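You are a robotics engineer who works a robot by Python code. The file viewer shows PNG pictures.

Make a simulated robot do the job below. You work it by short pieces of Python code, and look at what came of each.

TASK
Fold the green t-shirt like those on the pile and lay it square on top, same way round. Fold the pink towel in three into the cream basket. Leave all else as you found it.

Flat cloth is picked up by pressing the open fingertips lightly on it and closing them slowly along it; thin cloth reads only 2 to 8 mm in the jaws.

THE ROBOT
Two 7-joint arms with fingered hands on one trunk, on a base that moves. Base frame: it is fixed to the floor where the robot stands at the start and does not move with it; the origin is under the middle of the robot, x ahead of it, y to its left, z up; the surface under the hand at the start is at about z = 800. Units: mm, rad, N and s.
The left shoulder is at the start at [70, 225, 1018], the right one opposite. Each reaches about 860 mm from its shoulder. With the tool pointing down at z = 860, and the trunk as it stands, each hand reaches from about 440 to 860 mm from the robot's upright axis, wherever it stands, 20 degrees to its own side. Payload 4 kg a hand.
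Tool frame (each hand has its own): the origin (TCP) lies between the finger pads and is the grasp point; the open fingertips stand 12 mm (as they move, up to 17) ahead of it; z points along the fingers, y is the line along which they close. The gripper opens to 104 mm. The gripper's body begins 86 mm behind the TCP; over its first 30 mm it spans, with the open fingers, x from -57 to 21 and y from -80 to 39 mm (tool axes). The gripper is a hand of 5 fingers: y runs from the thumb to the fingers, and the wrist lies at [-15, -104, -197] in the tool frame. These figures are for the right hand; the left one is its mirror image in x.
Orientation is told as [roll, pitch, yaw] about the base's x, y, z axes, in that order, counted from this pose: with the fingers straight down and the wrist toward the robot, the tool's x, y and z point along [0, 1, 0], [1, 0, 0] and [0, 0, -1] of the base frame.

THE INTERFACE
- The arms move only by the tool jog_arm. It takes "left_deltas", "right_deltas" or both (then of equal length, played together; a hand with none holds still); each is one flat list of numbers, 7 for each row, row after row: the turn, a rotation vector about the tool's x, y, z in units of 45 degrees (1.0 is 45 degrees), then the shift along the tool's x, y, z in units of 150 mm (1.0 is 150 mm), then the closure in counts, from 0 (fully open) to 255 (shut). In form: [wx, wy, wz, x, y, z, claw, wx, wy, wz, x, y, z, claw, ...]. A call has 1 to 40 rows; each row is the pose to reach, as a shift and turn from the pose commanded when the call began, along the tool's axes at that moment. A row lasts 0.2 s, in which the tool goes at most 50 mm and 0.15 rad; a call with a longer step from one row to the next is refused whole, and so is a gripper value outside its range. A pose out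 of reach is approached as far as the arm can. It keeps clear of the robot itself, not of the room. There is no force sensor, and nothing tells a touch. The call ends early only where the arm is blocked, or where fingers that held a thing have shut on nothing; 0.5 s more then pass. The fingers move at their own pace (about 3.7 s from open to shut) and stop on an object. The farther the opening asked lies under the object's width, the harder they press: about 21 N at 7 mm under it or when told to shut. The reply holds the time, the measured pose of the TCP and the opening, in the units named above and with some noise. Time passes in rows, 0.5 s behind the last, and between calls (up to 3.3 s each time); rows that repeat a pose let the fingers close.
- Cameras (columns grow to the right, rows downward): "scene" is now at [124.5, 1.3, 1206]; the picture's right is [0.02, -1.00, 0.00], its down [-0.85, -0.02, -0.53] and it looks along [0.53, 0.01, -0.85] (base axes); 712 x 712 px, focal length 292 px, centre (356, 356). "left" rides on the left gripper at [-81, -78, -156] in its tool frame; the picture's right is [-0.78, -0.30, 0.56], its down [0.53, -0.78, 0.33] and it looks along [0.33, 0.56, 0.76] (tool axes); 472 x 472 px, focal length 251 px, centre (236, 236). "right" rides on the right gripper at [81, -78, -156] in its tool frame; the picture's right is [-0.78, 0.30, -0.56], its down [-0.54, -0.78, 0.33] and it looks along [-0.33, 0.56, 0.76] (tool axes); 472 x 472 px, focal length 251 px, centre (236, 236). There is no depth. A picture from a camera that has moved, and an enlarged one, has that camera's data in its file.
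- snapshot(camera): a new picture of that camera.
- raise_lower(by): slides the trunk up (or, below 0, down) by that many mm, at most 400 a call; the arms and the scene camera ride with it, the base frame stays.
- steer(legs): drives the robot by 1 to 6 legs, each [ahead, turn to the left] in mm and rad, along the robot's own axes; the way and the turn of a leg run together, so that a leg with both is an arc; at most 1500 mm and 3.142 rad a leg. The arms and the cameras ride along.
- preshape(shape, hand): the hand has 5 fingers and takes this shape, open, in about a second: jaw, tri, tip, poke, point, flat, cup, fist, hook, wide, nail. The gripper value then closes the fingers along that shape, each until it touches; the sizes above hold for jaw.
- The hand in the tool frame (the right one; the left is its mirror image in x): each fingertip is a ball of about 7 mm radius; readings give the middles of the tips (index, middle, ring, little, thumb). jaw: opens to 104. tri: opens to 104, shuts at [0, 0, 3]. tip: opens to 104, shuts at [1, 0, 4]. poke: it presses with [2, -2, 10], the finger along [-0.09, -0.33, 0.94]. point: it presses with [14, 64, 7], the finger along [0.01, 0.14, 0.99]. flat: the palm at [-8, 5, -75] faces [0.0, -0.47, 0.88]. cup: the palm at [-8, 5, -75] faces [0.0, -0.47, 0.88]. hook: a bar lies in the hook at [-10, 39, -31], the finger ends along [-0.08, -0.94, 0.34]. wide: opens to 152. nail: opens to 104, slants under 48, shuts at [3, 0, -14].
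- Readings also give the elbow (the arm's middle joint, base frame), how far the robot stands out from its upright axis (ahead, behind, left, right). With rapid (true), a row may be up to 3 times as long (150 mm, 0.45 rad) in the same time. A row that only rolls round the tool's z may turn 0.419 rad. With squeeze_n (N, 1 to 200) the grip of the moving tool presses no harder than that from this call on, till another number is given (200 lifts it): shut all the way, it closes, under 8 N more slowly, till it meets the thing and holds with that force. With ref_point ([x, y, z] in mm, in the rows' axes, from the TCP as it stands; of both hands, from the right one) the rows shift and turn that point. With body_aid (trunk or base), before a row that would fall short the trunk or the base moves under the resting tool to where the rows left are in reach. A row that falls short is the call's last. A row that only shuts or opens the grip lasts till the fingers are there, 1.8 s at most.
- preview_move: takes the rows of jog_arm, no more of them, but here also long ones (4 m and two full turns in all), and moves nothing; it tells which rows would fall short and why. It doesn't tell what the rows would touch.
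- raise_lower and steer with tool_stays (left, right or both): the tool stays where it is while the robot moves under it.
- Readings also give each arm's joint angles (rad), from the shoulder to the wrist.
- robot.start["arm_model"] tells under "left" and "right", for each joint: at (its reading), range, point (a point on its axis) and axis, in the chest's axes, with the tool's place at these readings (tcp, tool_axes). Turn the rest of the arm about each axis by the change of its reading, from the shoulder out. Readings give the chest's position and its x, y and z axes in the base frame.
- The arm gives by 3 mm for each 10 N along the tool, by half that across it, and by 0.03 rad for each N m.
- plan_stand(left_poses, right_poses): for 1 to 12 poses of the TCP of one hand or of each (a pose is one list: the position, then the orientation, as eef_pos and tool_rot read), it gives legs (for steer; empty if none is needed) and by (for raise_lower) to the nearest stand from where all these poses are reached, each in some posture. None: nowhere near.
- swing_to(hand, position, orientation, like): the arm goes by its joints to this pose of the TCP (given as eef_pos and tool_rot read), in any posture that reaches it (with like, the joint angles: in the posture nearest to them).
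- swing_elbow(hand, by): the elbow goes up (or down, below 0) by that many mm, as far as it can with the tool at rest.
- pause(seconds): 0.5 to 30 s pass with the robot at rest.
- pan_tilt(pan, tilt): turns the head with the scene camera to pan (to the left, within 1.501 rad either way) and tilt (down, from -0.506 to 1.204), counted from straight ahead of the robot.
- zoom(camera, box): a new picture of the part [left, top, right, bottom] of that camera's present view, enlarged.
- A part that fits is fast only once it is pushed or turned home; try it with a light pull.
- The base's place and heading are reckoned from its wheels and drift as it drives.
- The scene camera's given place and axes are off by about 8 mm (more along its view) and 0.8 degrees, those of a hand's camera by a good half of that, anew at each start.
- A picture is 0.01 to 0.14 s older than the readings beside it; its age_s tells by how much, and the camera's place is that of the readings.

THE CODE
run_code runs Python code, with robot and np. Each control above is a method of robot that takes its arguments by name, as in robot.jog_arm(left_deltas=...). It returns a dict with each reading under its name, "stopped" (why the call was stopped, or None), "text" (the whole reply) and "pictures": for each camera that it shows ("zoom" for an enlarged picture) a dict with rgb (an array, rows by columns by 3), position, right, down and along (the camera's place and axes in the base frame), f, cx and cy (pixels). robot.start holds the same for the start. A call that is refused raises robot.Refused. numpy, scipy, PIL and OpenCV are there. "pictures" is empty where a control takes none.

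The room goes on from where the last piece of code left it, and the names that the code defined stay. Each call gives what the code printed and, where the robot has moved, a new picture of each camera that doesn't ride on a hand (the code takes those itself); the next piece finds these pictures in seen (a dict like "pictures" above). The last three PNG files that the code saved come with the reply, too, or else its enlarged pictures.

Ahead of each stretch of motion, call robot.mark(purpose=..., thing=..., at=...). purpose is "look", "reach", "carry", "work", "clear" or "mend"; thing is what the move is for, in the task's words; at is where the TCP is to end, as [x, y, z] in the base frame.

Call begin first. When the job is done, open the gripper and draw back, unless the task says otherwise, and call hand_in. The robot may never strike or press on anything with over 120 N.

Request:
begin()

```text
The code runs in /workdir/runs/start0.
time_s: 0.0
left_eef_pos: [487.4, 258.8, 988.4]
left_tool_rot: [-0.002, 0.0, 0.002]
left_finger_gap: 103.7
left_shape: jaw
left_fingertips: [[-6.0, 57.7, 2.9], [10.5, 59.2, 4.1], [27.4, 59.2, 0.0], [42.7, 57.1, -19.1], [0.1, -58.6, 2.4]]
left_joint angles: [1.625, 1.077, -1.045, 2.084, 1.33, -1.693, 0.922]
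left_elbow: [241.0, 507.0, 1037.0]
right_eef_pos: [531.6, -174.5, 995.5]
right_tool_rot: [0.0, 0.0, 0.0]
right_finger_gap: 103.7
right_shape: jaw
right_fingertips: [[6.3, 58.3, 3.3], [-10.6, 59.5, 4.1], [-28.0, 58.8, -0.1], [-43.0, 57.4, -19.0], [-0.4, -58.9, 2.3]]
right_joint angles: [1.703, 0.787, -1.164, 1.925, -1.895, 1.716, -2.101]
right_elbow: [313.0, -446.0, 1059.0]
trunk travel left (down, up): [-513.0, 427.0]
robot x, y, heading: [1.1, 0.4, -0.003]
stands out: [610.0, 270.0, 580.0, 520.0]
chest position: [0.2, -0.0, 1018.2]
chest axes: [[1.0, 0.0, -0.0002], [0.0, 1.0, 0.0], [0.0002, 0.0, 1.0]]
head pan, tilt: [0.017, 1.014]
at 0 s; pictures: scene
```

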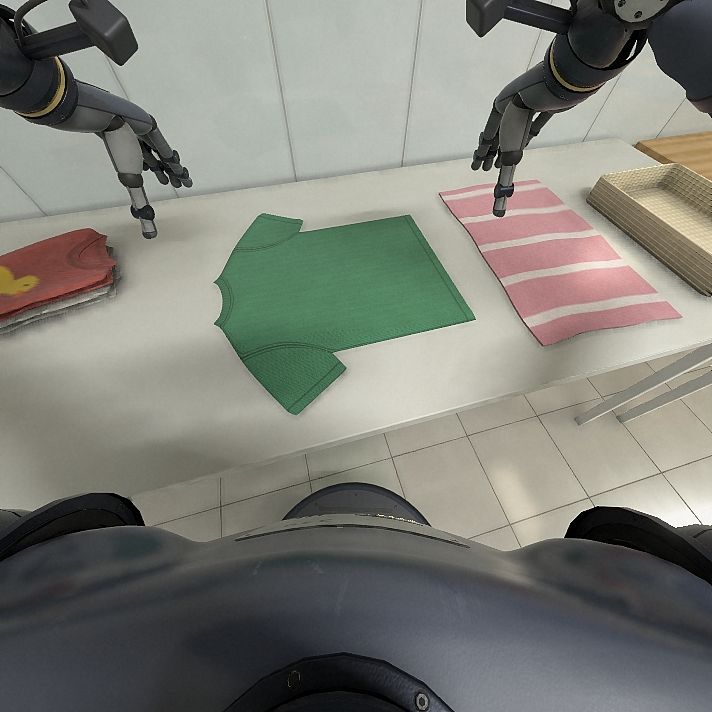

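```python
from PIL import Image
import cv2, json
print(robot.start.keys())
s=robot.start['pictures']['scene']
print({k:v for k,v in s.items() if k!='rgb'})
def save(p,name): Image.fromarray(np.asarray(p['rgb']).astype(np.uint8)).save(name)
z=robot.zoom(camera='scene',box=[0,190,160,350]);save(z['pictures']['zoom'],'a.png')
z=robot.zoom(camera='scene',box=[195,160,485,450]);save(z['pictures']['zoom'],'b.png')
z=robot.zoom(camera='scene',box=[422,100,712,390]);save(z['pictures']['zoom'],'c.png')
print({k:v for k,v in z['pictures']['zoom'].items() if k!='rgb'})
print(robot.start['arm_model'])
```

```text
dict_keys(['stopped', 'text', 'time_s', 'left_eef_pos', 'left_tool_rot', 'left_finger_gap', 'left_shape', 'left_fingertips', 'left_joint angles', 'left_elbow', 'right_eef_pos', 'right_tool_rot', 'right_finger_gap', 'right_shape', 'right_fingertips', 'right_joint angles', 'right_elbow', 'trunk travel left (down, up)', 'robot x, y, heading', 'stands out', 'chest position', 'chest axes', 'head pan, tilt', 'pictures', 'arm_model'])
{'position': array([ 124.5,    1.3, 1206. ]), 'right': array([ 0.0179, -0.9998,  0.    ]), 'down': array([-0.8492, -0.0152, -0.5279]), 'along': array([ 0.5278,  0.0094, -0.8493]), 'f': 291.6, 'cx': 356.0, 'cy': 356.0, 'age_s': 0.114}
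{'position': array([ 124.5,    1.3, 1206. ]), 'right': array([ 0.0179, -0.9998,  0.    ]), 'down': array([-0.8492, -0.0152, -0.5279]), 'along': array([ 0.5278,  0.0094, -0.8493]), 'f': 716.0, 'cx': -162.0, 'cy': 628.5, 'age_s': 0.114}
{'left': {'at': [1.6242, 1.076, -1.04493, 2.0834, 1.33064, -1.69367, 0.92241], 'range': [[-1.15192, 2.96706], [-0.40143, 2.56563], [-2.56563, 2.56563], [0.03491, 2.51327], [-2.86234, 2.86234], [-2.00713, 2.00713], [-3.00197, 3.00197]], 'point': [[69.8, 155.0, 0.1], [69.8, 225.0, 0.1], [116.8, 312.1, 2.6], [241.0, 507.2, 19.3], [296.7, 440.1, 70.7], [382.4, 273.7, 167.6], [415.5, 273.7, 123.7]], 'axis': [[0.0, -1.0, 0.0], [-0.0535, 0.0, 0.9986], [-0.4742, -0.8801, -0.0255], [0.4874, -0.2383, -0.84], [-0.4064, 0.7896, -0.4598], [-0.6348, -0.6059, -0.4795], [-0.6024, -0.0006, 0.7982]], 'slides': [False, False, False, False, False, False, False], 'tcp': [487.0, 258.7, -29.5], 'tool_axes': [[-0.0023, 1.0, -0.001], [1.0, 0.0023, 0.0007], [0.0007, -0.001, -1.0]]}, 'right': {'at': [1.70327, 0.78662, -1.16344, 1.92527, -1.89613, 1.71514, -2.10068], 'range': [[-1.15192, 2.96706], [-0.40143, 2.56563], [-2.56563, 2.56563], [0.03491, 2.51327], [-2.86234, 2.86234], [-2.00713, 2.00713], [-3.00197, 3.00197]], 'point': [[69.8, -155.0, 0.1], [69.8, -225.0, 0.1], [139.1, -295.1, 9.3], [312.7, -445.7, 40.5], [360.9, -369.8, 86.9], [426.7, -189.8, 174.7], [459.8, -189.8, 130.8]], 'axis': [[0.0, -1.0, 0.0], [0.1322, 0.0, -0.9912], [0.7, -0.708, 0.0934], [-0.3995, -0.2799, 0.873], [0.3121, 0.8538, 0.4166], [-0.689, 0.5053, -0.5195], [0.6024, 0.0009, -0.7982]], 'slides': [False, False, False, False, False, False, False], 'tcp': [531.2, -174.6, -22.5], 'tool_axes': [[-0.0006, 1.0, 0.0006], [1.0, 0.0006, 0.0007], [0.0007, 0.0006, -1.0]]}}
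at 0 s; pictures: a.png, b.png, c.png
```

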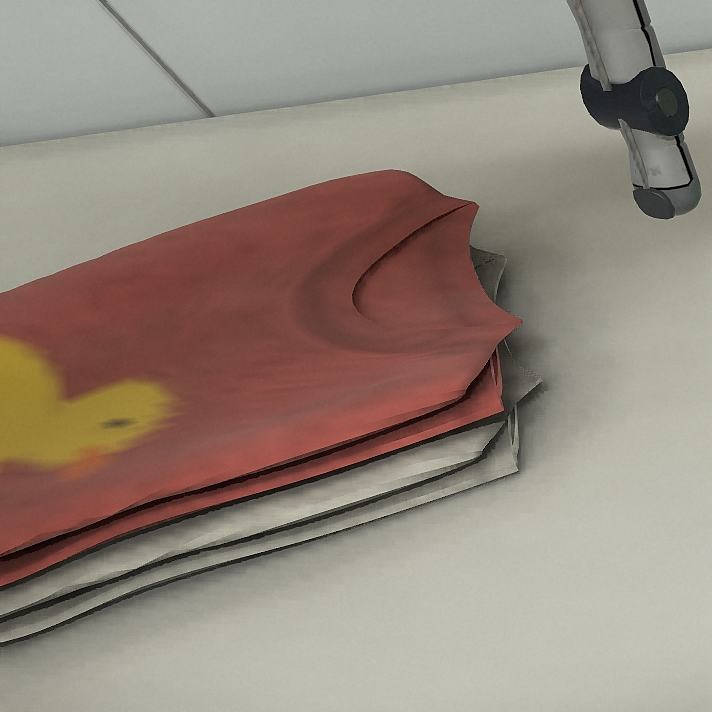

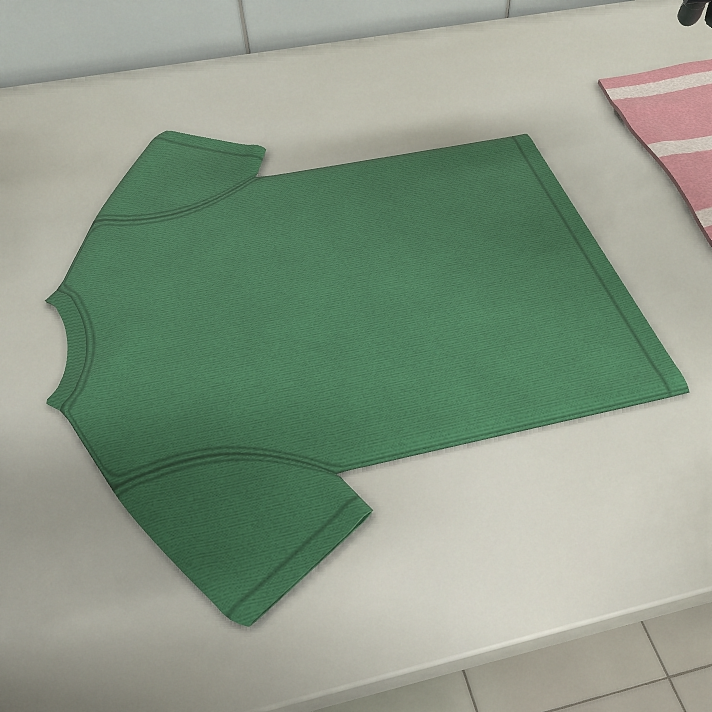

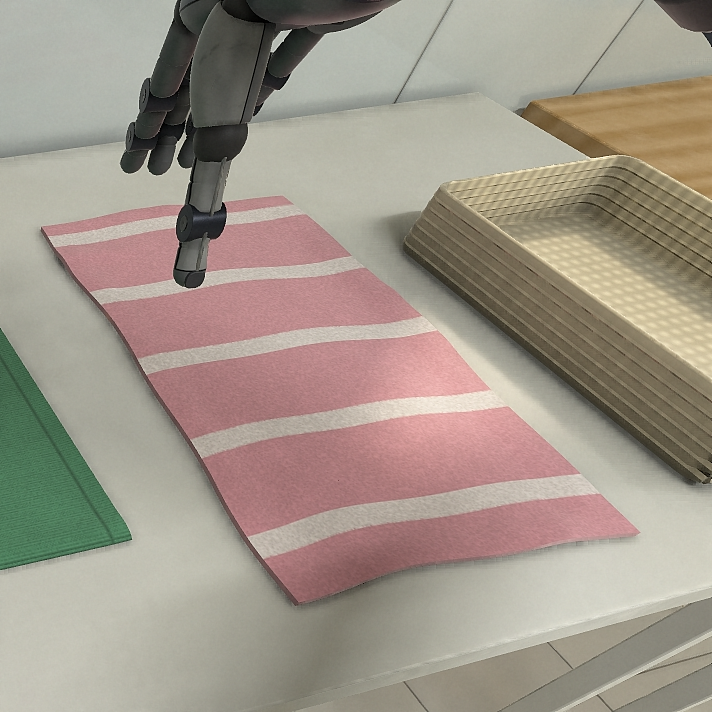

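```python
P0=robot.start['pictures']['scene']
L0=robot.snapshot(camera='left')['pictures']['left'];save(L0,'a.png')
R0=robot.snapshot(camera='right')['pictures']['right'];save(R0,'b.png')
robot.mark(purpose='look',thing='pile of shirts',at=[487,259,988])
r=robot.pan_tilt(pan=0.75,tilt=0.8)
print(r['text'])
```

```text
time_s: 1.5
left_eef_pos: [487.4, 258.8, 988.4]
left_tool_rot: [-0.002, 0.0, 0.002]
left_finger_gap: 103.7
left_shape: jaw
left_fingertips: [[-6.0, 57.7, 2.9], [10.5, 59.2, 4.1], [27.4, 59.2, 0.0], [42.7, 57.1, -19.1], [0.1, -58.6, 2.4]]
left_joint angles: [1.625, 1.077, -1.045, 2.084, 1.33, -1.693, 0.922]
left_elbow: [241.0, 507.0, 1037.0]
right_eef_pos: [531.6, -174.6, 995.5]
right_tool_rot: [0.0, 0.0, 0.0]
right_finger_gap: 103.7
right_shape: jaw
right_fingertips: [[6.3, 58.3, 3.3], [-10.6, 59.5, 4.1], [-28.0, 58.8, -0.1], [-43.0, 57.4, -19.0], [-0.4, -58.9, 2.3]]
right_joint angles: [1.703, 0.787, -1.164, 1.925, -1.895, 1.716, -2.101]
right_elbow: [313.0, -446.0, 1059.0]
trunk travel left (down, up): [-513.0, 427.0]
robot x, y, heading: [1.1, 0.4, -0.003]
stands out: [610.0, 270.0, 580.0, 520.0]
chest position: [0.2, -0.0, 1018.2]
chest axes: [[1.0, 0.0, -0.0002], [0.0, 1.0, 0.0], [0.0002, 0.0, 1.0]]
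head pan, tilt: [0.752, 0.799]
at 1 s; pictures: scene, a.png, b.png
```

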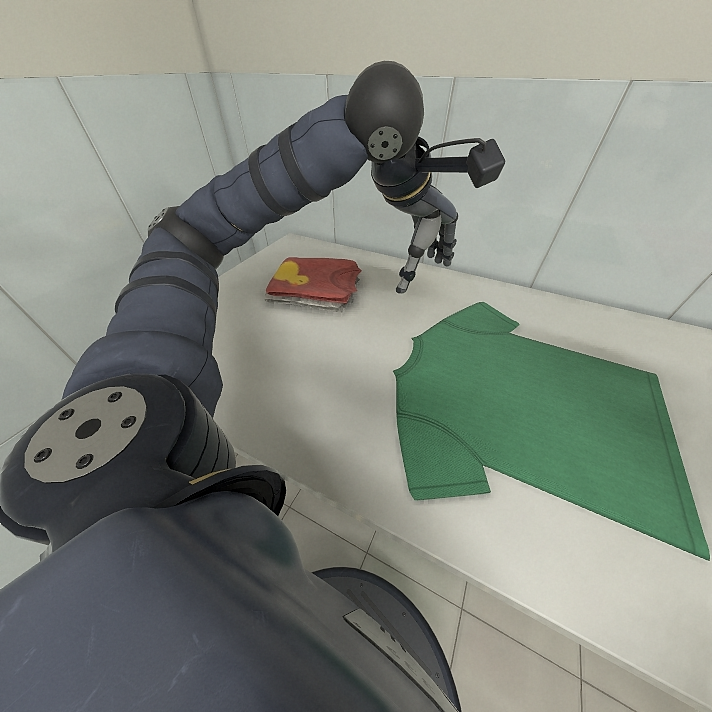

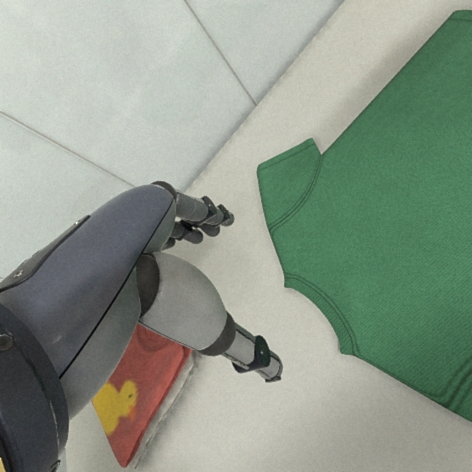

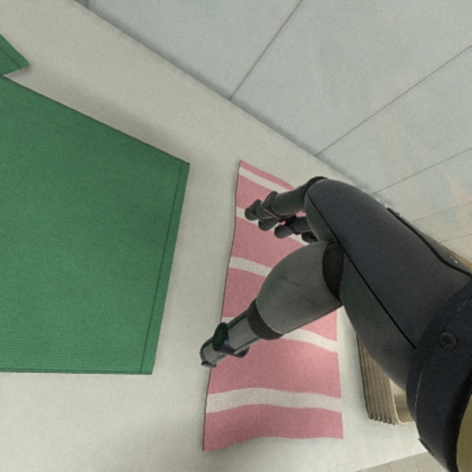

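```python
P1=seen['scene']
Z1=robot.zoom(camera='scene',box=[255,225,375,345])['pictures']['zoom'];save(Z1,'a.png')
Z2=robot.zoom(camera='left',box=[80,322,230,472])['pictures']['zoom'];save(Z2,'b.png')
def ray(p,u,v):
    d=np.array(p['along'])+np.array(p['right'])*(u-p['cx'])/p['f']+np.array(p['down'])*(v-p['cy'])/p['f']
    return np.array(p['position'],float),d/np.linalg.norm(d)
def hit(p,u,v,z=800):
    o,d=ray(p,u,v); return o+d*(z-o[2])/d[2]
def proj(p,X):
    X=np.asarray(X,float)-p['position']; w=X@p['along']
    return np.array([p['cx']+p['f']*(X@p['right'])/w,p['cy']+p['f']*(X@p['down'])/w]).T
def tri(*obs):
    A=np.zeros((3,3));b=np.zeros(3)
    for p,u,v in obs:
        o,d=ray(p,u,v);M=np.eye(3)-np.outer(d,d);A+=M;b+=M@o
    X=np.linalg.solve(A,b)
    return X,[round(float(np.linalg.norm(np.cross(X-ray(p,u,v)[0],ray(p,u,v)[1]))),1) for p,u,v in obs]
def ortho(p,x0,x1,y0,y1,z=800,s=1.0,grid=50):
    xs=np.arange(x1,x0,-1/s);ys=np.arange(y1,y0,-1/s)
    X,Y=np.meshgrid(xs,ys,indexing='ij')
    pts=np.stack([X.ravel(),Y.ravel(),np.full(X.size,z)],1)
    uv=proj(p,pts).astype(np.float32)
    im=cv2.remap(np.ascontiguousarray(p['rgb']).astype(np.uint8),uv[:,0].reshape(X.shape),uv[:,1].reshape(X.shape),cv2.INTER_CUBIC)
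    if grid:
        ov=im.copy()
        for x in np.arange(np.ceil(x0/grid)*grid,x1,grid):
            r=int((x1-x)*s);cv2.line(ov,(0,r),(im.shape[1],r),(0,0,255),1)
        for y in np.arange(np.ceil(y0/grid)*grid,y1,grid):
            c=int((y1-y)*s);cv2.line(ov,(c,0),(c,im.shape[0]),(0,0,255),1)
        im=cv2.addWeighted(im,.75,ov,.25,0)
        for x in np.arange(np.ceil(x0/grid)*grid,x1,grid):
            cv2.putText(im,str(int(x)),(2,int((x1-x)*s)-2),0,.38,(0,0,160),1)
        for y in np.arange(np.ceil(y0/grid)*grid,y1,grid):
            cv2.putText(im,str(int(y)),(int((y1-y)*s)+2,12),0,.38,(0,0,160),1)
    return im
Image.fromarray(ortho(P0,150,900,-800,750,s=0.9)).save('c.png')
np.set_printoptions(precision=1,suppress=True)
print(tri((P0,409,215),(R0,189,163),(P1,656,373)))
print(tri((P0,475,319),(R0,153,374),(P1,709,558)))
print(tri((P0,213,283),(L0,285,287),(P1,413,338)))
print(tri((P0,214,324),(L0,341,353),(P1,393,371)))
print(tri((P0,439,193),(R0,241,160)))
print(tri((P0,543,346),(R0,204,450)))
print(tri((P0,682,317),(R0,343,438)))
```

```text
(array([ 799. , -113.8,  784.1]), [4.0, 5.6, 2.2])
(array([ 465. , -210.2,  791.4]), [1.2, 2.2, 1.0])
(array([534.6, 284.3, 803.9]), [0.7, 1.3, 1.9])
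(array([431.6, 254.7, 806.3]), [2.9, 1.7, 4.3])
(array([ 932. , -208.9,  762.8]), [3.4, 3.4])
(array([ 408.3, -315.4,  791.4]), [1.5, 1.5])
(array([ 481. , -596. ,  787.5]), [1.6, 1.6])
at 1 s; pictures: a.png, b.png, c.png
```

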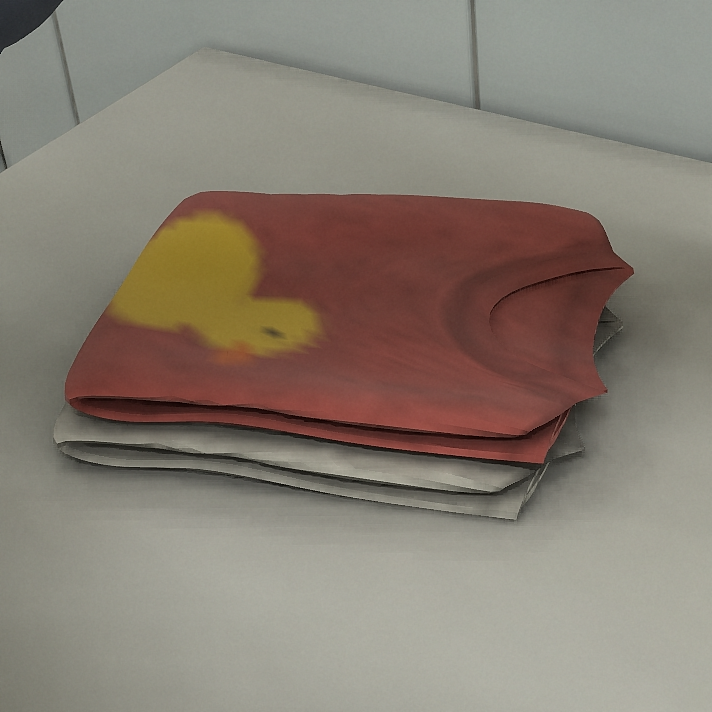

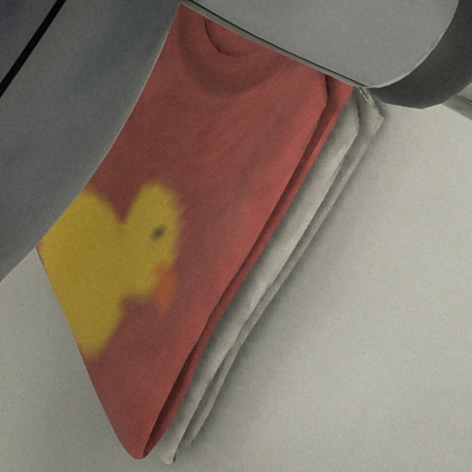

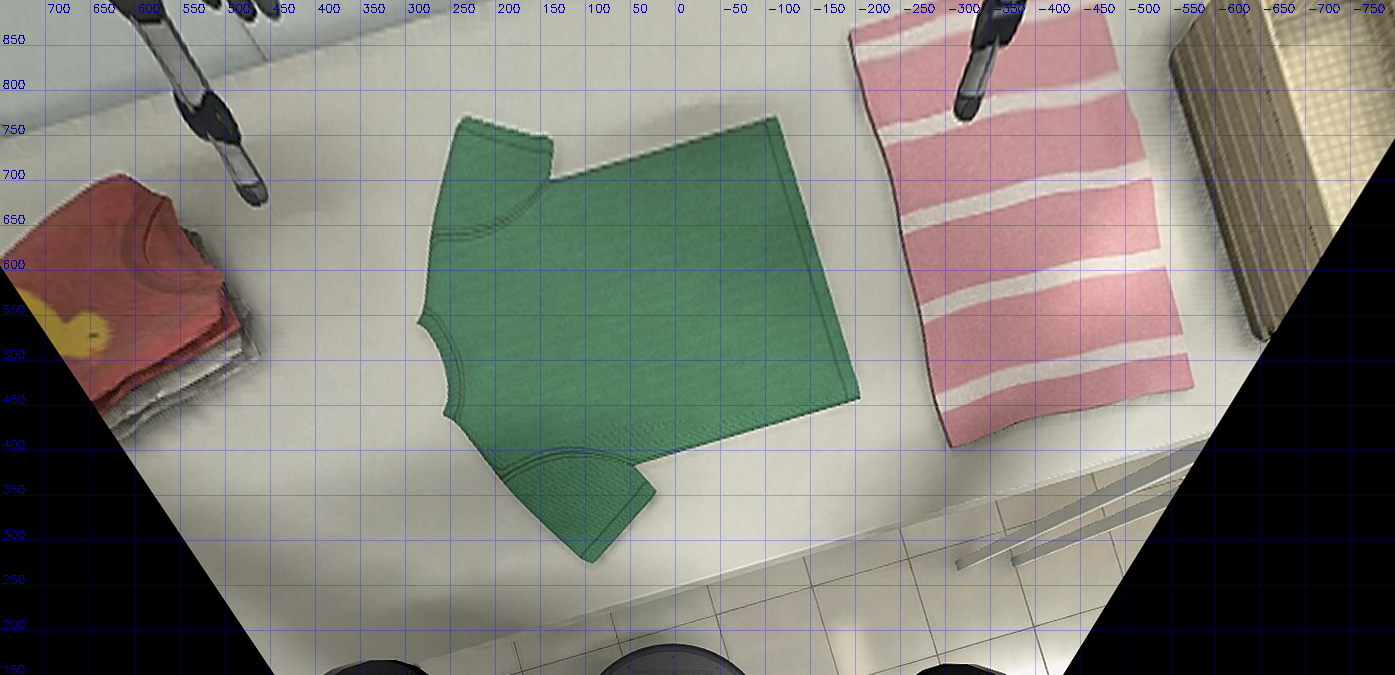

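```python
Image.fromarray(ortho(P1,300,800,350,900,z=835,s=1.6)).save('b.png')
robot.mark(purpose='look',thing='cream basket',at=[532,-175,995])
r=robot.pan_tilt(pan=-0.7,tilt=0.8)
P2=r['pictures']['scene'] if r['pictures'] else robot.snapshot(camera='scene')['pictures']['scene']
Image.fromarray(ortho(P2,300,1150,-1100,-100,s=0.9)).save('c.png')
```

```text
at 3 s; pictures: scene, b.png, c.png
```

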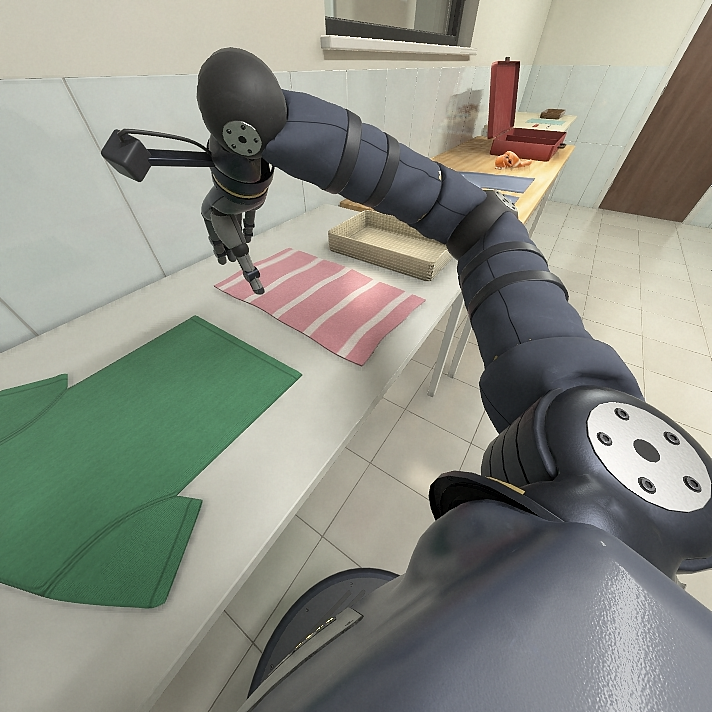

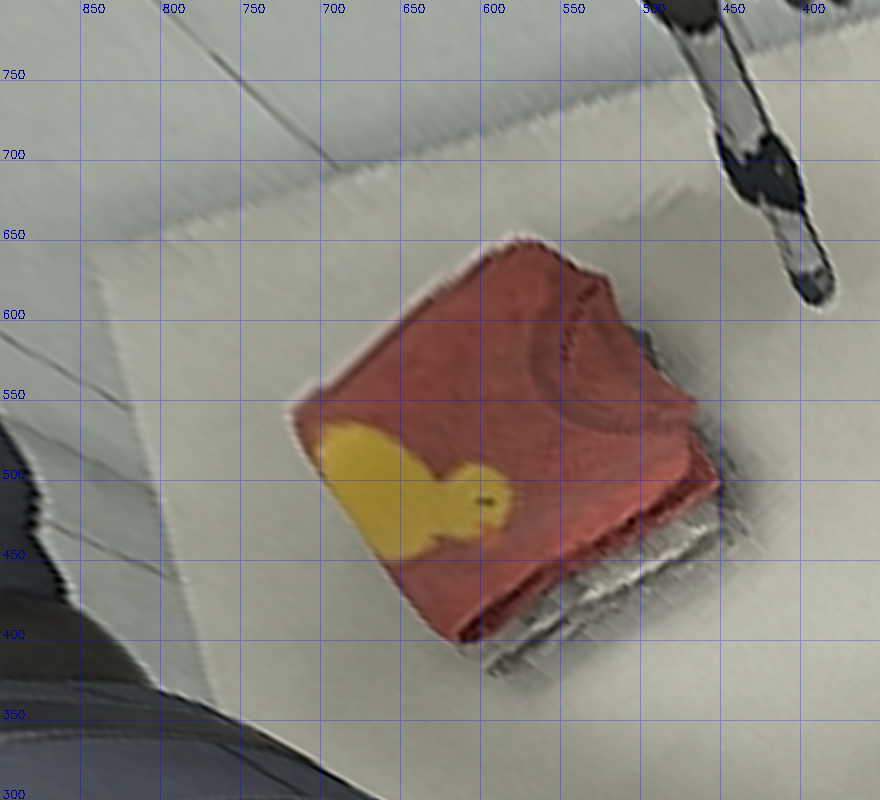

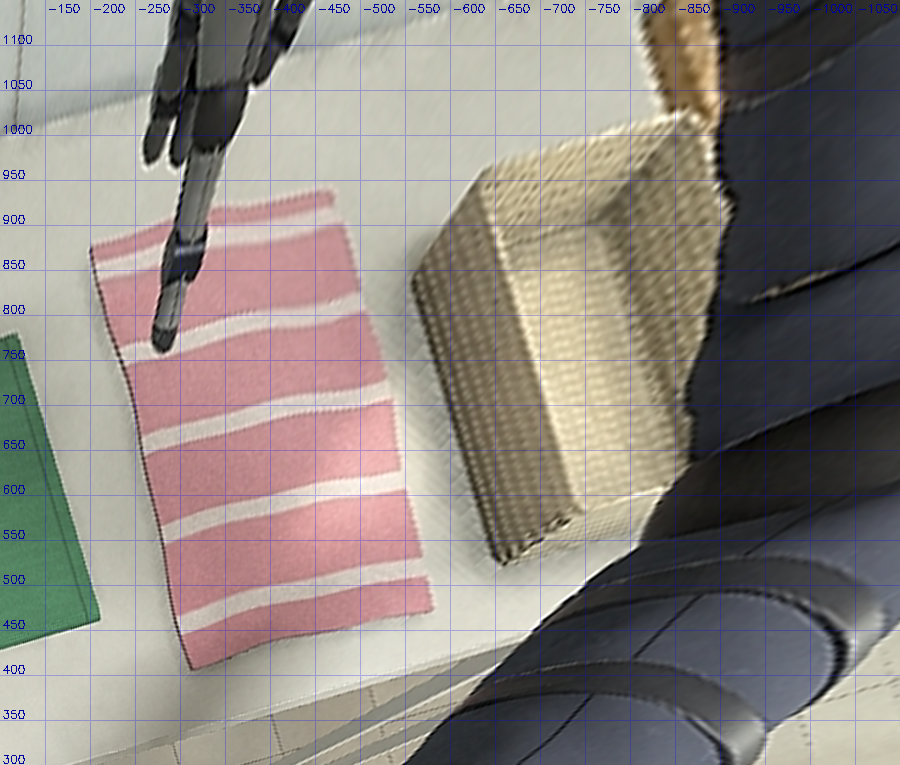

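```python
Za=robot.zoom(camera='scene',box=[100,485,230,615])['pictures']['zoom'];save(Za,'a.png')
Zb=robot.zoom(camera='scene',box=[180,225,380,425])['pictures']['zoom'];save(Zb,'b.png')
Zc=robot.zoom(camera='scene',box=[320,185,470,335])['pictures']['zoom'];save(Zc,'c.png')
for k in (P0,P1,P2): print(k['position'],k['along'])
```

```text
[ 124.5    1.3 1206. ] [ 0.5  0.  -0.8]
[ 114.5   60.1 1223.5] [ 0.5  0.5 -0.7]
[ 117.6  -56.6 1223.5] [ 0.5 -0.4 -0.7]
at 3 s; pictures: a.png, b.png, c.png
```

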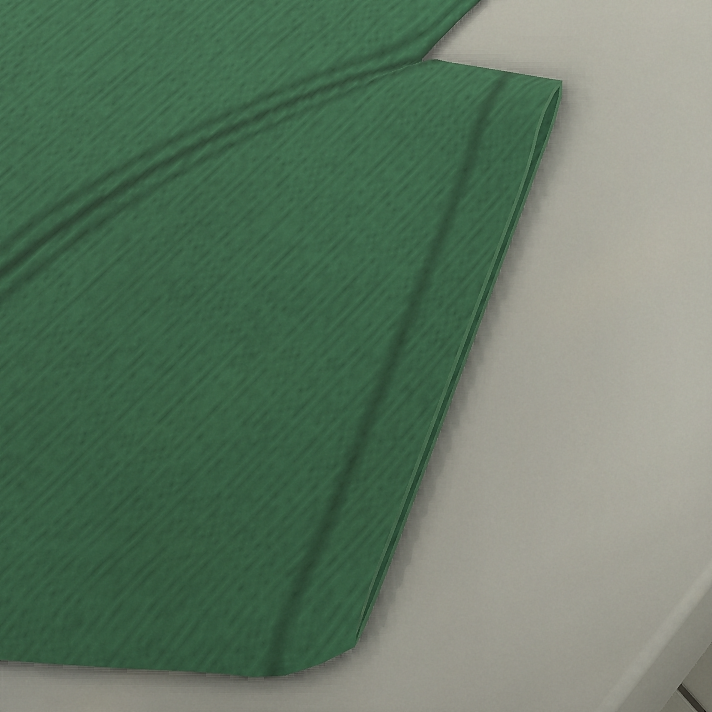

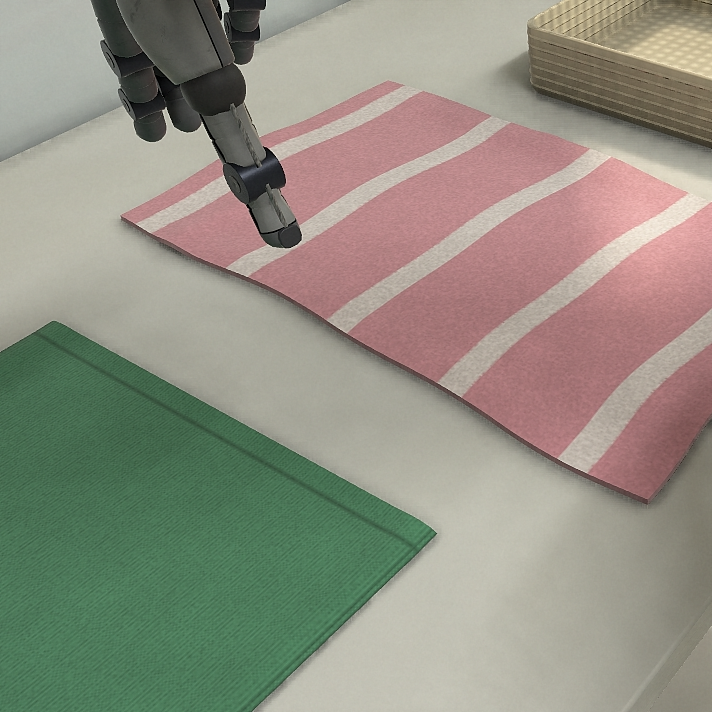

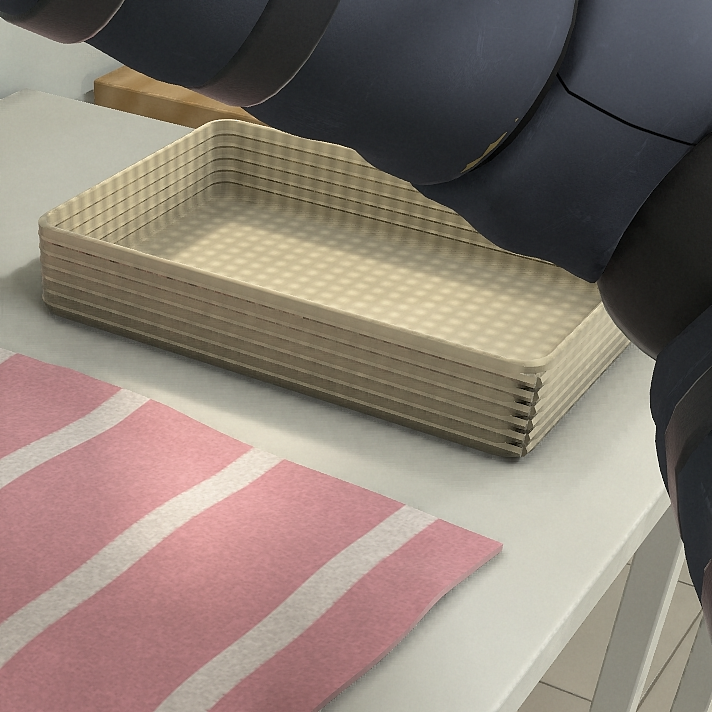

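```python
from scipy.spatial.transform import Rotation as Rot
from scipy.optimize import least_squares
def crop(p,pts,w=10,k=8):
    im=np.asarray(p['rgb']).astype(np.uint8);im=cv2.copyMakeBorder(im,w,w,w,w,cv2.BORDER_CONSTANT);out=[]
    for u,v in pts:
        u=int(round(u));v=int(round(v))
        c=cv2.resize(im[v:v+2*w,u:u+2*w],None,fx=k,fy=k,interpolation=cv2.INTER_CUBIC)
        cv2.drawMarker(c,(w*k,w*k),(255,0,0),cv2.MARKER_CROSS,9,1);cv2.putText(c,f'{u},{v}',(2,12),0,.4,(0,0,255),1)
        out.append(c)
    return np.hstack(out)
a=crop(R0,[(189,163),(153,374),(241,160),(204,450),(343,438),(28,65)])
b=crop(L0,[(285,287),(341,353),(313,138),(258,166),(322,155),(457,11)])
c=crop(P1,[(656,373),(709,558),(413,338),(393,371),(491,492),(519,325)])
d=crop(P2,[(67,374),(66,389),(195,315),(303,375),(214,286),(362,365)])
Image.fromarray(np.vstack([a,b,c,d])).save('a.png')
ZL=robot.zoom(camera='left',box=[150,170,310,400])['pictures']['zoom'];save(ZL,'b.png')
ZR=robot.zoom(camera='right',box=[170,170,330,400])['pictures']['zoom'];save(ZR,'c.png')
def RT(rpy): return Rot.from_euler('xyz',rpy).as_matrix()@np.array([[0,1,0],[1,0,0],[0,0,-1.]])
def tips(r,h): return np.array(r[h+'_eef_pos'])+np.array(r[h+'_fingertips'])@RT(r[h+'_tool_rot']).T
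print(proj(ZL,tips(r,'left')));print(proj(ZR,tips(r,'right')));print(proj(Zb,tips(r,'right')))
```

```text
[[226.2 110.2]
 [198.5 129.2]
 [164.6 146.3]
 [109.4 154.9]
 [312.8 405.2]]
[[227.9 107.7]
 [256.5 127.4]
 [290.8 146.3]
 [345.3 153.3]
 [142.  402.9]]
[[142.2 134.4]
 [177.6 123.3]
 [211.4 103.7]
 [232.   55.5]
 [275.6 239.6]]
at 3 s; pictures: a.png, b.png, c.png
```

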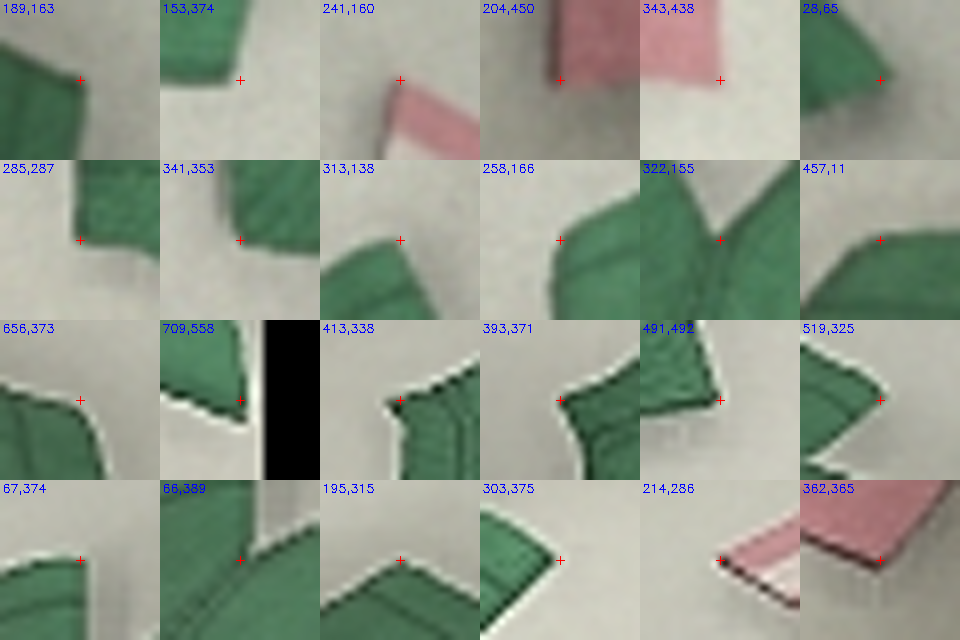

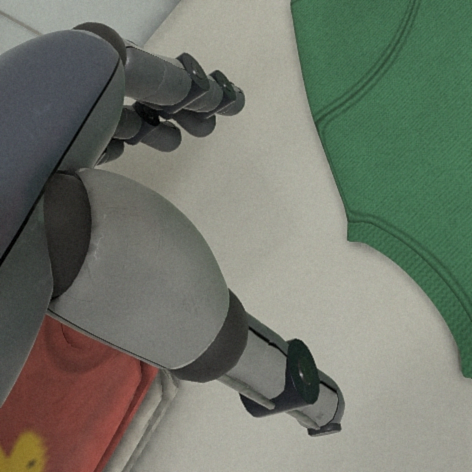

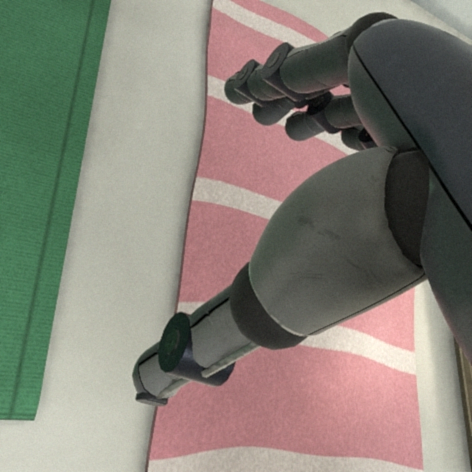

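```python
CAL={'scene':np.zeros(6),'left':np.zeros(6),'right':np.zeros(6)}
def corr(p,cam,c=None):
    c=CAL[cam] if c is None else c
    M=np.stack([p['right'],p['down'],p['along']],1).astype(float)
    U_,_,V_=np.linalg.svd(M);M=U_@V_
    q=dict(p);q['position']=np.array(p['position'])+M@c[:3]
    M2=M@Rot.from_rotvec(c[3:]).as_matrix();q['right'],q['down'],q['along']=M2.T
    return q
S,L_,R_='scene','left','right'
feat={
'fhem':[(P0,S,409.6,214.6),(P2,S,194.9,314.9),(R0,R_,189.5,163.3),(P1,S,656.6,373.2)],
'nhem':[(P0,S,475.6,319.7),(P2,S,302.6,374.7),(R0,R_,152,374.5),(P1,S,709.8,560.5)],
'tfl':[(P0,S,438.7,192.5),(P2,S,214,285.7),(R0,R_,240.8,160)],
'tnl':[(P0,S,543.8,345.4),(P2,S,362,365.2),(R0,R_,204,450.6)],
'tnr':[(P0,S,682.3,316.7),(P2,S,426,299.4),(R0,R_,343,438.6)],
'tfr':[(P0,S,538.5,179.8),(P2,S,289,247.8)],
'nf':[(P0,S,213.3,282.6),(L0,L_,284.6,287.2),(P1,S,411.6,338.3)],
'nn':[(P0,S,213.7,324.1),(L0,L_,340.5,353.2),(P1,S,392.8,371)],
'nsl':[(P0,S,346.5,368.1),(P2,S,202.6,499.8),(P1,S,491,492.3)],
'fsl':[(P0,S,303.3,220.0),(P2,S,67.6,373.8),(P1,S,519.5,324.5),(L0,L_,312.8,137.8),(R0,R_,29.5,64.5)],
'fpit':[(P0,S,300.5,232.3),(P2,S,66.8,388.5),(L0,L_,322,155)],
}
tl,tr=tips(r,'left'),tips(r,'right')
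known=[(ZL,L_,230,101,tl[0],4),(ZL,L_,201,122,tl[1],4),(ZL,L_,167,137,tl[2],4),(ZL,L_,322,404,tl[4],5),
(ZR,R_,239,88,tr[0],4),(ZR,R_,268,109,tr[1],4),(ZR,R_,301,127,tr[2],4),(ZR,R_,155,382,tr[4],5),
(Zb,S,150,126,tr[0],3),(Zb,S,185,117,tr[1],3),(Zb,S,281,229,tr[4],3),
(P0,S,0+667*160/712,190+190*160/712,tl[4],1),(P0,S,422+190*290/712,100+271*290/712,tr[4],1),(P0,S,422+134*290/712,100+161*290/712,tr[0],1),(P1,S,401.5,288,tl[4],1.3)]
def BA(feat,known,zprior=(800,30)):
    names=list(feat)
    def res(x):
        c={S:x[0:6],L_:x[6:12],R_:x[12:18]};zt=x[18];out=[]
        for k,(a,b) in {S:(6,.012),L_:(3.5,.007),R_:(3.5,.007)}.items():
            out+=list(c[k][:3]/a)+list(c[k][3:]/b)
        out.append((zt-zprior[0])/zprior[1])
        for i,n in enumerate(names):
            X=x[19+3*i:22+3*i];out.append((X[2]-zt)/1.5)
            for p,cam,u,v in feat[n]: out+=list((proj(corr(p,cam,c[cam]),X)-[u,v])/(0.6*p['f']/280))
        for p,cam,u,v,X,sg in known: out+=list((proj(corr(p,cam,c[cam]),X)-[u,v])/sg)
        return np.array(out)
    x0=np.r_[np.zeros(18),800,np.concatenate([hit(feat[n][0][0],*feat[n][0][2:]) for n in names])]
    s=least_squares(res,x0,x_scale='jac',loss='soft_l1')
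    cov=np.linalg.inv(s.jac.T@s.jac)
    CAL[S],CAL[L_],CAL[R_]=s.x[:6],s.x[6:12],s.x[12:18]
    print('z',s.x[18],'+-',cov[18,18]**.5,'rms',np.sqrt(np.mean(s.fun**2)))
    for k in CAL: print(k,CAL[k][:3],np.degrees(CAL[k][3:]))
    return {n:s.x[19+3*i:22+3*i] for i,n in enumerate(names)}
F=BA(feat,known)
for n in F: print(n,F[n])
```

```text
z 801.60921480698 +- 2.054120439329231 rms 0.5317806830913019
scene [ 3.4  7.8 -5.4] [ 0.5 -0.3 -0.4]
left [-1.4  2.   3.2] [-0.3 -0.1 -0.3]
right [-4.6  5.7 -0.3] [-0.5  0.1 -0.1]
fhem [ 772.7 -112.1  802. ]
nhem [ 454.8 -208.2  800.8]
tfl [ 869.6 -194.6  801.5]
tnl [ 400.5 -310.7  801.6]
tnr [ 469.6 -579.1  801.6]
tfr [ 938.2 -465.   801.7]
nf [534.2 287.9 801.2]
nn [431.6 257.6 801.2]
nsl [348.1  18.3 801.7]
fsl [738.8 136.1 802.6]
fpit [697.1 140.7 801.7]
at 3 s; pictures: none, as the robot has not moved
```

```python
TH=np.radians(16.7)
def W(u,v,z=0): return np.array([u*np.cos(TH)-v*np.sin(TH),u*np.sin(TH)+v*np.cos(TH),z])
def UV(X): return np.array([X[0]*np.cos(TH)+X[1]*np.sin(TH),-X[0]*np.sin(TH)+X[1]*np.cos(TH),X[2]])
def top(p,cam,u0,u1,v0,v1,z=802,s=1.5,grid=50,marks=()):
    p=corr(p,cam)
    us=u1-(np.arange(int((u1-u0)*s))+.5)/s;vs=v1-(np.arange(int((v1-v0)*s))+.5)/s
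    U,V=np.meshgrid(us,vs,indexing='ij')
    pts=W(U.ravel(),V.ravel(),np.full(U.size,z)).T
    uv=(proj(p,pts)-.5).astype(np.float32)
    uv[((pts-p['position'])@p['along'])<1]=-100
    im=cv2.remap(np.ascontiguousarray(p['rgb']).astype(np.uint8),uv[:,0].reshape(U.shape),uv[:,1].reshape(U.shape),cv2.INTER_CUBIC)
    if grid:
        ov=im.copy()
        gu=np.arange(np.ceil(u0/grid)*grid,u1,grid);gv=np.arange(np.ceil(v0/grid)*grid,v1,grid)
        for x in gu: cv2.line(ov,(0,int((u1-x)*s)),(im.shape[1],int((u1-x)*s)),(0,0,255),1)
        for y in gv: cv2.line(ov,(int((v1-y)*s),0),(int((v1-y)*s),im.shape[0]),(0,0,255),1)
        im=cv2.addWeighted(im,.78,ov,.22,0)
        for x in gu: cv2.putText(im,str(int(x)),(2,int((u1-x)*s)-2),0,.4,(0,0,200),1)
        for y in gv: cv2.putText(im,str(int(y)),(int((v1-y)*s)+2,12),0,.4,(0,0,200),1)
    for m in marks: cv2.drawMarker(im,(int((v1-m[1])*s),int((u1-m[0])*s)),(255,0,0),cv2.MARKER_CROSS,11,1)
    return im
def sv(im,n): Image.fromarray(im).save(n)
def huv(p,cam,u,v,z=802): return UV(hit(corr(p,cam),u,v,z))
sv(top(P0,S,200,960,-420,220,s=1.4),'a.png')
sv(top(Z1,S,500,900,230,630,z=835,s=2),'b.png')
for n in F: print(n,UV(F[n]))
# pile points
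for nm,(u,v) in dict(neckfar=(634,271),necknear=(608,391),foldnear=(67,392),foldfar=(195,193),shfar=(592,212),shnear=(528,434),hemnear=(545,462)).items():
    print(nm,[huv(Z1,S,u,v,z) for z in (825,835,845)])
print('bottom',huv(Z1,S,517,518,803),huv(Z1,S,57,450,805))
print(tri((corr(Z1,S),545,462),(corr(Z2,L_),352,87)))
print(tri((corr(Z1,S),67,392),(corr(Z2,L_),138,457)))
print(tri((corr(Z1,S),272,333),(corr(Z2,L_),158,234)))
print(tri((corr(Z1,S),517,518),(corr(Z2,L_),384,119)))
print(tri((corr(Z1,S),54,440),(corr(Z2,L_),168,463)))
```

```text
fhem [ 707.9 -329.4  802. ]
nhem [ 375.8 -330.1  800.8]
tfl [ 777.  -436.2  801.5]
tnl [ 294.3 -412.6  801.6]
tnr [ 283.4 -689.6  801.6]
tfr [ 765.  -715.   801.7]
nf [594.4 122.2 801.2]
nn [487.4 122.7 801.2]
nsl [338.6 -82.5 801.7]
fsl [746.8 -82.  802.6]
fpit [708.1 -65.5 801.7]
neckfar [array([765.1, 325.5, 825. ]), array([748.9, 317.8, 835. ]), array([732.6, 310. , 845. ])]
necknear [array([672.1, 292.1, 825. ]), array([658.2, 285.1, 835. ]), array([644.3, 278.2, 845. ])]
foldnear [array([570. , 490.8, 825. ]), array([558.7, 478.9, 835. ]), array([547.4, 466.9, 845. ])]
foldfar [array([735.7, 547.3, 825. ]), array([720.2, 534. , 835. ]), array([704.7, 520.6, 845. ])]
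shfar [array([805.9, 367.7, 825. ]), array([788.6, 358.9, 835. ]), array([771.4, 350.1, 845. ])]
shnear [array([629.7, 306.7, 825. ]), array([616.9, 299.4, 835. ]), array([604.1, 292.1, 845. ])]
hemnear [array([615.8, 291.6, 825. ]), array([603.4, 284.6, 835. ]), array([590.9, 277.7, 845. ])]
bottom [604.4 298.7 803. ] [556.3 490.4 805. ]
(array([509.2, 460.2, 822.3]), [0.8, 0.8])
(array([396.5, 617.4, 836.4]), [0.1, 0.1])
(array([483.4, 596.1, 834.9]), [0.8, 0.8])
(array([493.5, 460.7, 802.9]), [0.6, 0.6])
(array([389.4, 625.1, 814.1]), [0.8, 0.8])
at 3 s; pictures: a.png, b.png
```

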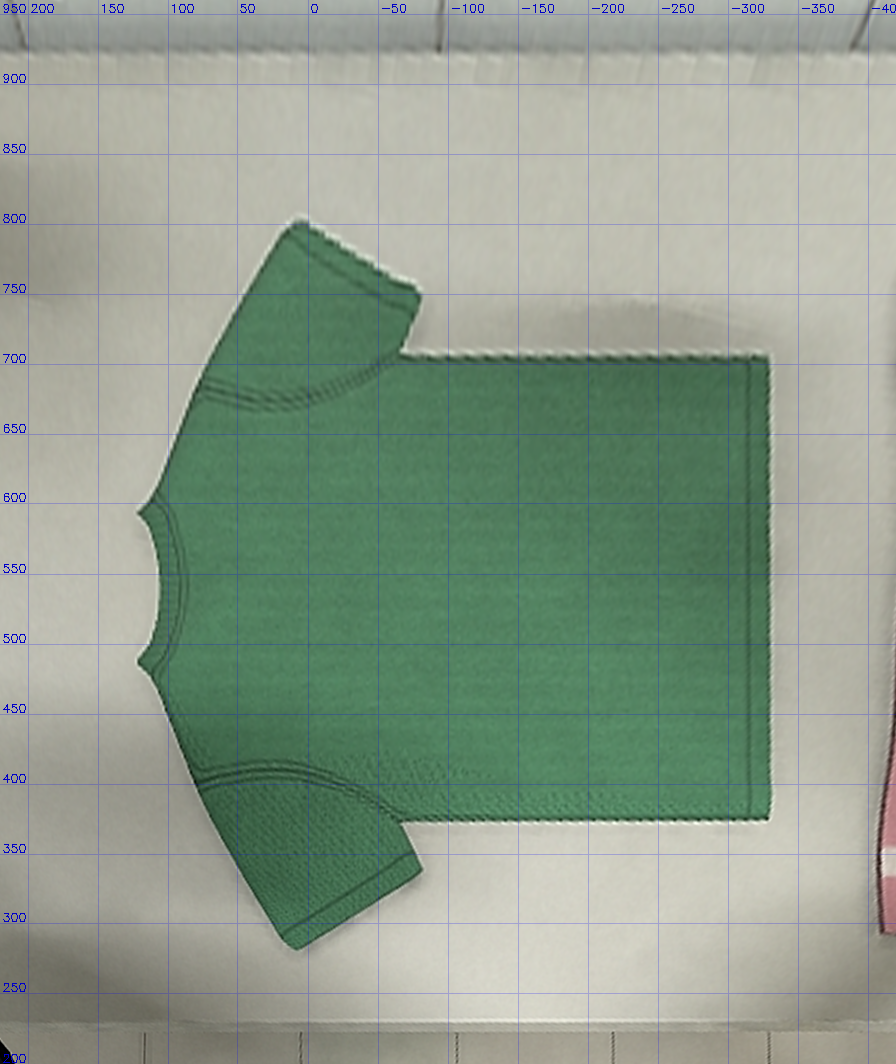

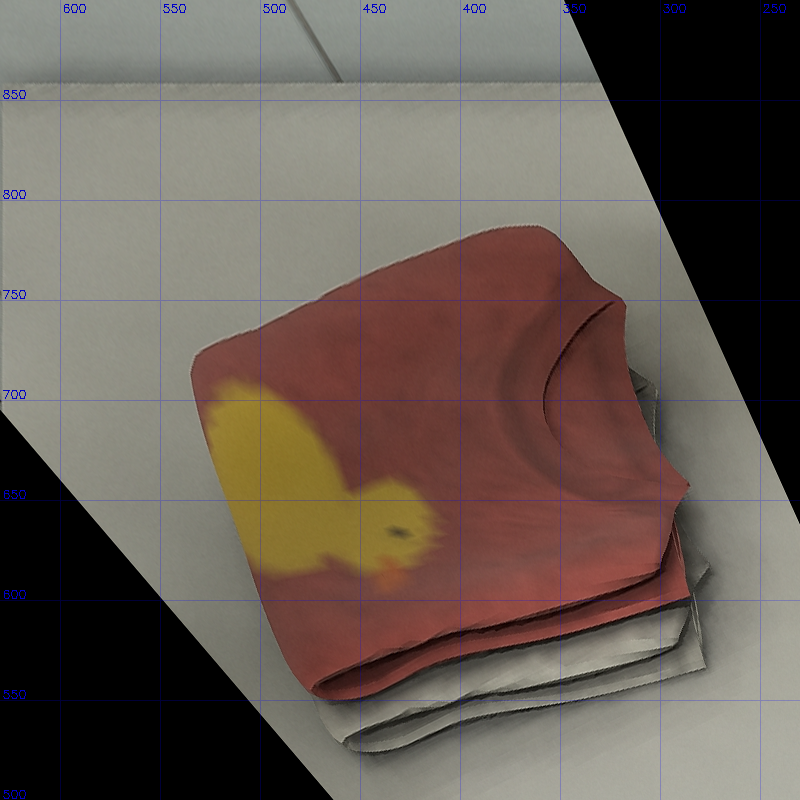

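```python
AM=robot.start['arm_model']
def rodr(a,t):
    K=np.array([[0,-a[2],a[1]],[a[2],0,-a[0]],[-a[1],a[0],0]]);return np.eye(3)+np.sin(t)*K+(1-np.cos(t))*K@K
MOD={h:dict(at=np.array(AM[h]['at']),pt=np.array(AM[h]['point']),ax=np.array(AM[h]['axis'])/np.linalg.norm(AM[h]['axis'],axis=1)[:,None],rg=np.array(AM[h]['range']),tcp=np.array(AM[h]['tcp']),R=np.array(AM[h]['tool_axes']).T) for h in ('left','right')}
def fk(h,q):
    m=MOD[h];R=np.eye(3);t=np.zeros(3);P=[];A=[]
    for i in range(7):
        P.append(R@m['pt'][i]+t);A.append(R@m['ax'][i])
        Ri=rodr(m['ax'][i],q[i]-m['at'][i]);t=t+R@(m['pt'][i]-Ri@m['pt'][i]);R=R@Ri
    return R@m['tcp']+t,R@m['R'],np.array(P),np.array(A)
def ik(h,p,R,q0=None,it=80,mg=0.08):
    m=MOD[h];q=(m['at'] if q0 is None else np.array(q0)).copy();lo,hi=m['rg'][:,0]+mg,m['rg'][:,1]-mg
    for k in range(it):
        x,Rx,P,A=fk(h,q);e=np.r_[p-x,300*Rot.from_matrix(R@Rx.T).as_rotvec()]
        if np.linalg.norm(e)<.5:break
        J=np.vstack([np.cross(A,x-P).T,300*A.T])
        for _ in range(2):
            dq=J.T@np.linalg.solve(J@J.T+100*np.eye(6),e)
            bl=((q<=lo)&(dq<0))|((q>=hi)&(dq>0))
            if not bl.any():break
            J[:,bl]=0
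        dq*=min(1,.25/max(1e-9,abs(dq).max()));q=np.clip(q+dq,lo,hi)
    return q,np.linalg.norm(e)
for up in (0,120,220,320):
  for pitch in (0,-0.4,0.5):
    row=''
    for x in range(250,1000,50):
        q,e=ik('left',np.array([x,150,805-1018-up]),RT([0,pitch,0]));row+=' %d'%x if e<1 else ' ...'
    print(up,pitch,row)
def pose(u,v,z,yaw=0): return list(W(u,v,z))+[0,0,TH+yaw]
print(robot.plan_stand(left_poses=[pose(310,-5,805),pose(585,-5,810),pose(780,-5,805),pose(490,-5,815)],right_poses=[pose(390,-305,805),pose(505,-305,810),pose(690,-305,805),pose(575,-305,815)]))
```

```text
0 0  ... ... ... ... 450 500 550 600 650 700 750 800 ... ... ...
0 -0.4  ... ... ... ... ... 500 550 600 650 700 750 800 850 ... ...
0 0.5  ... ... 350 400 450 500 550 600 650 700 ... ... ... ... ...
120 0  ... ... ... 400 450 500 550 600 650 700 750 ... ... ... ...
120 -0.4  ... ... ... ... 450 500 550 600 650 700 750 800 850 ... ...
120 0.5  ... 300 350 400 450 500 550 600 650 ... ... ... ... ... ...
220 0  ... 300 350 400 450 500 550 600 650 700 750 ... ... ... ...
220 -0.4  250 300 350 400 450 500 550 600 650 700 750 800 ... ... ...
220 0.5  250 300 350 400 450 500 550 600 650 ... ... ... ... ... ...
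320 0  250 300 350 400 450 500 550 600 650 700 ... ... ... ... ...
320 -0.4  250 300 350 400 450 500 550 600 650 700 ... ... ... ... ...
320 0.5  250 300 350 400 450 500 550 600 ... ... ... ... ... ... ...
{'stopped': None, 'text': 'legs: [[0.0, -0.321], [237.2, 0.0], [0.0, 0.321]]\nby: 300.0', 'legs': [[0.0, -0.321], [237.2, 0.0], [0.0, 0.321]], 'by': 300.0, 'pictures': {}}
at 3 s; pictures: scene
```

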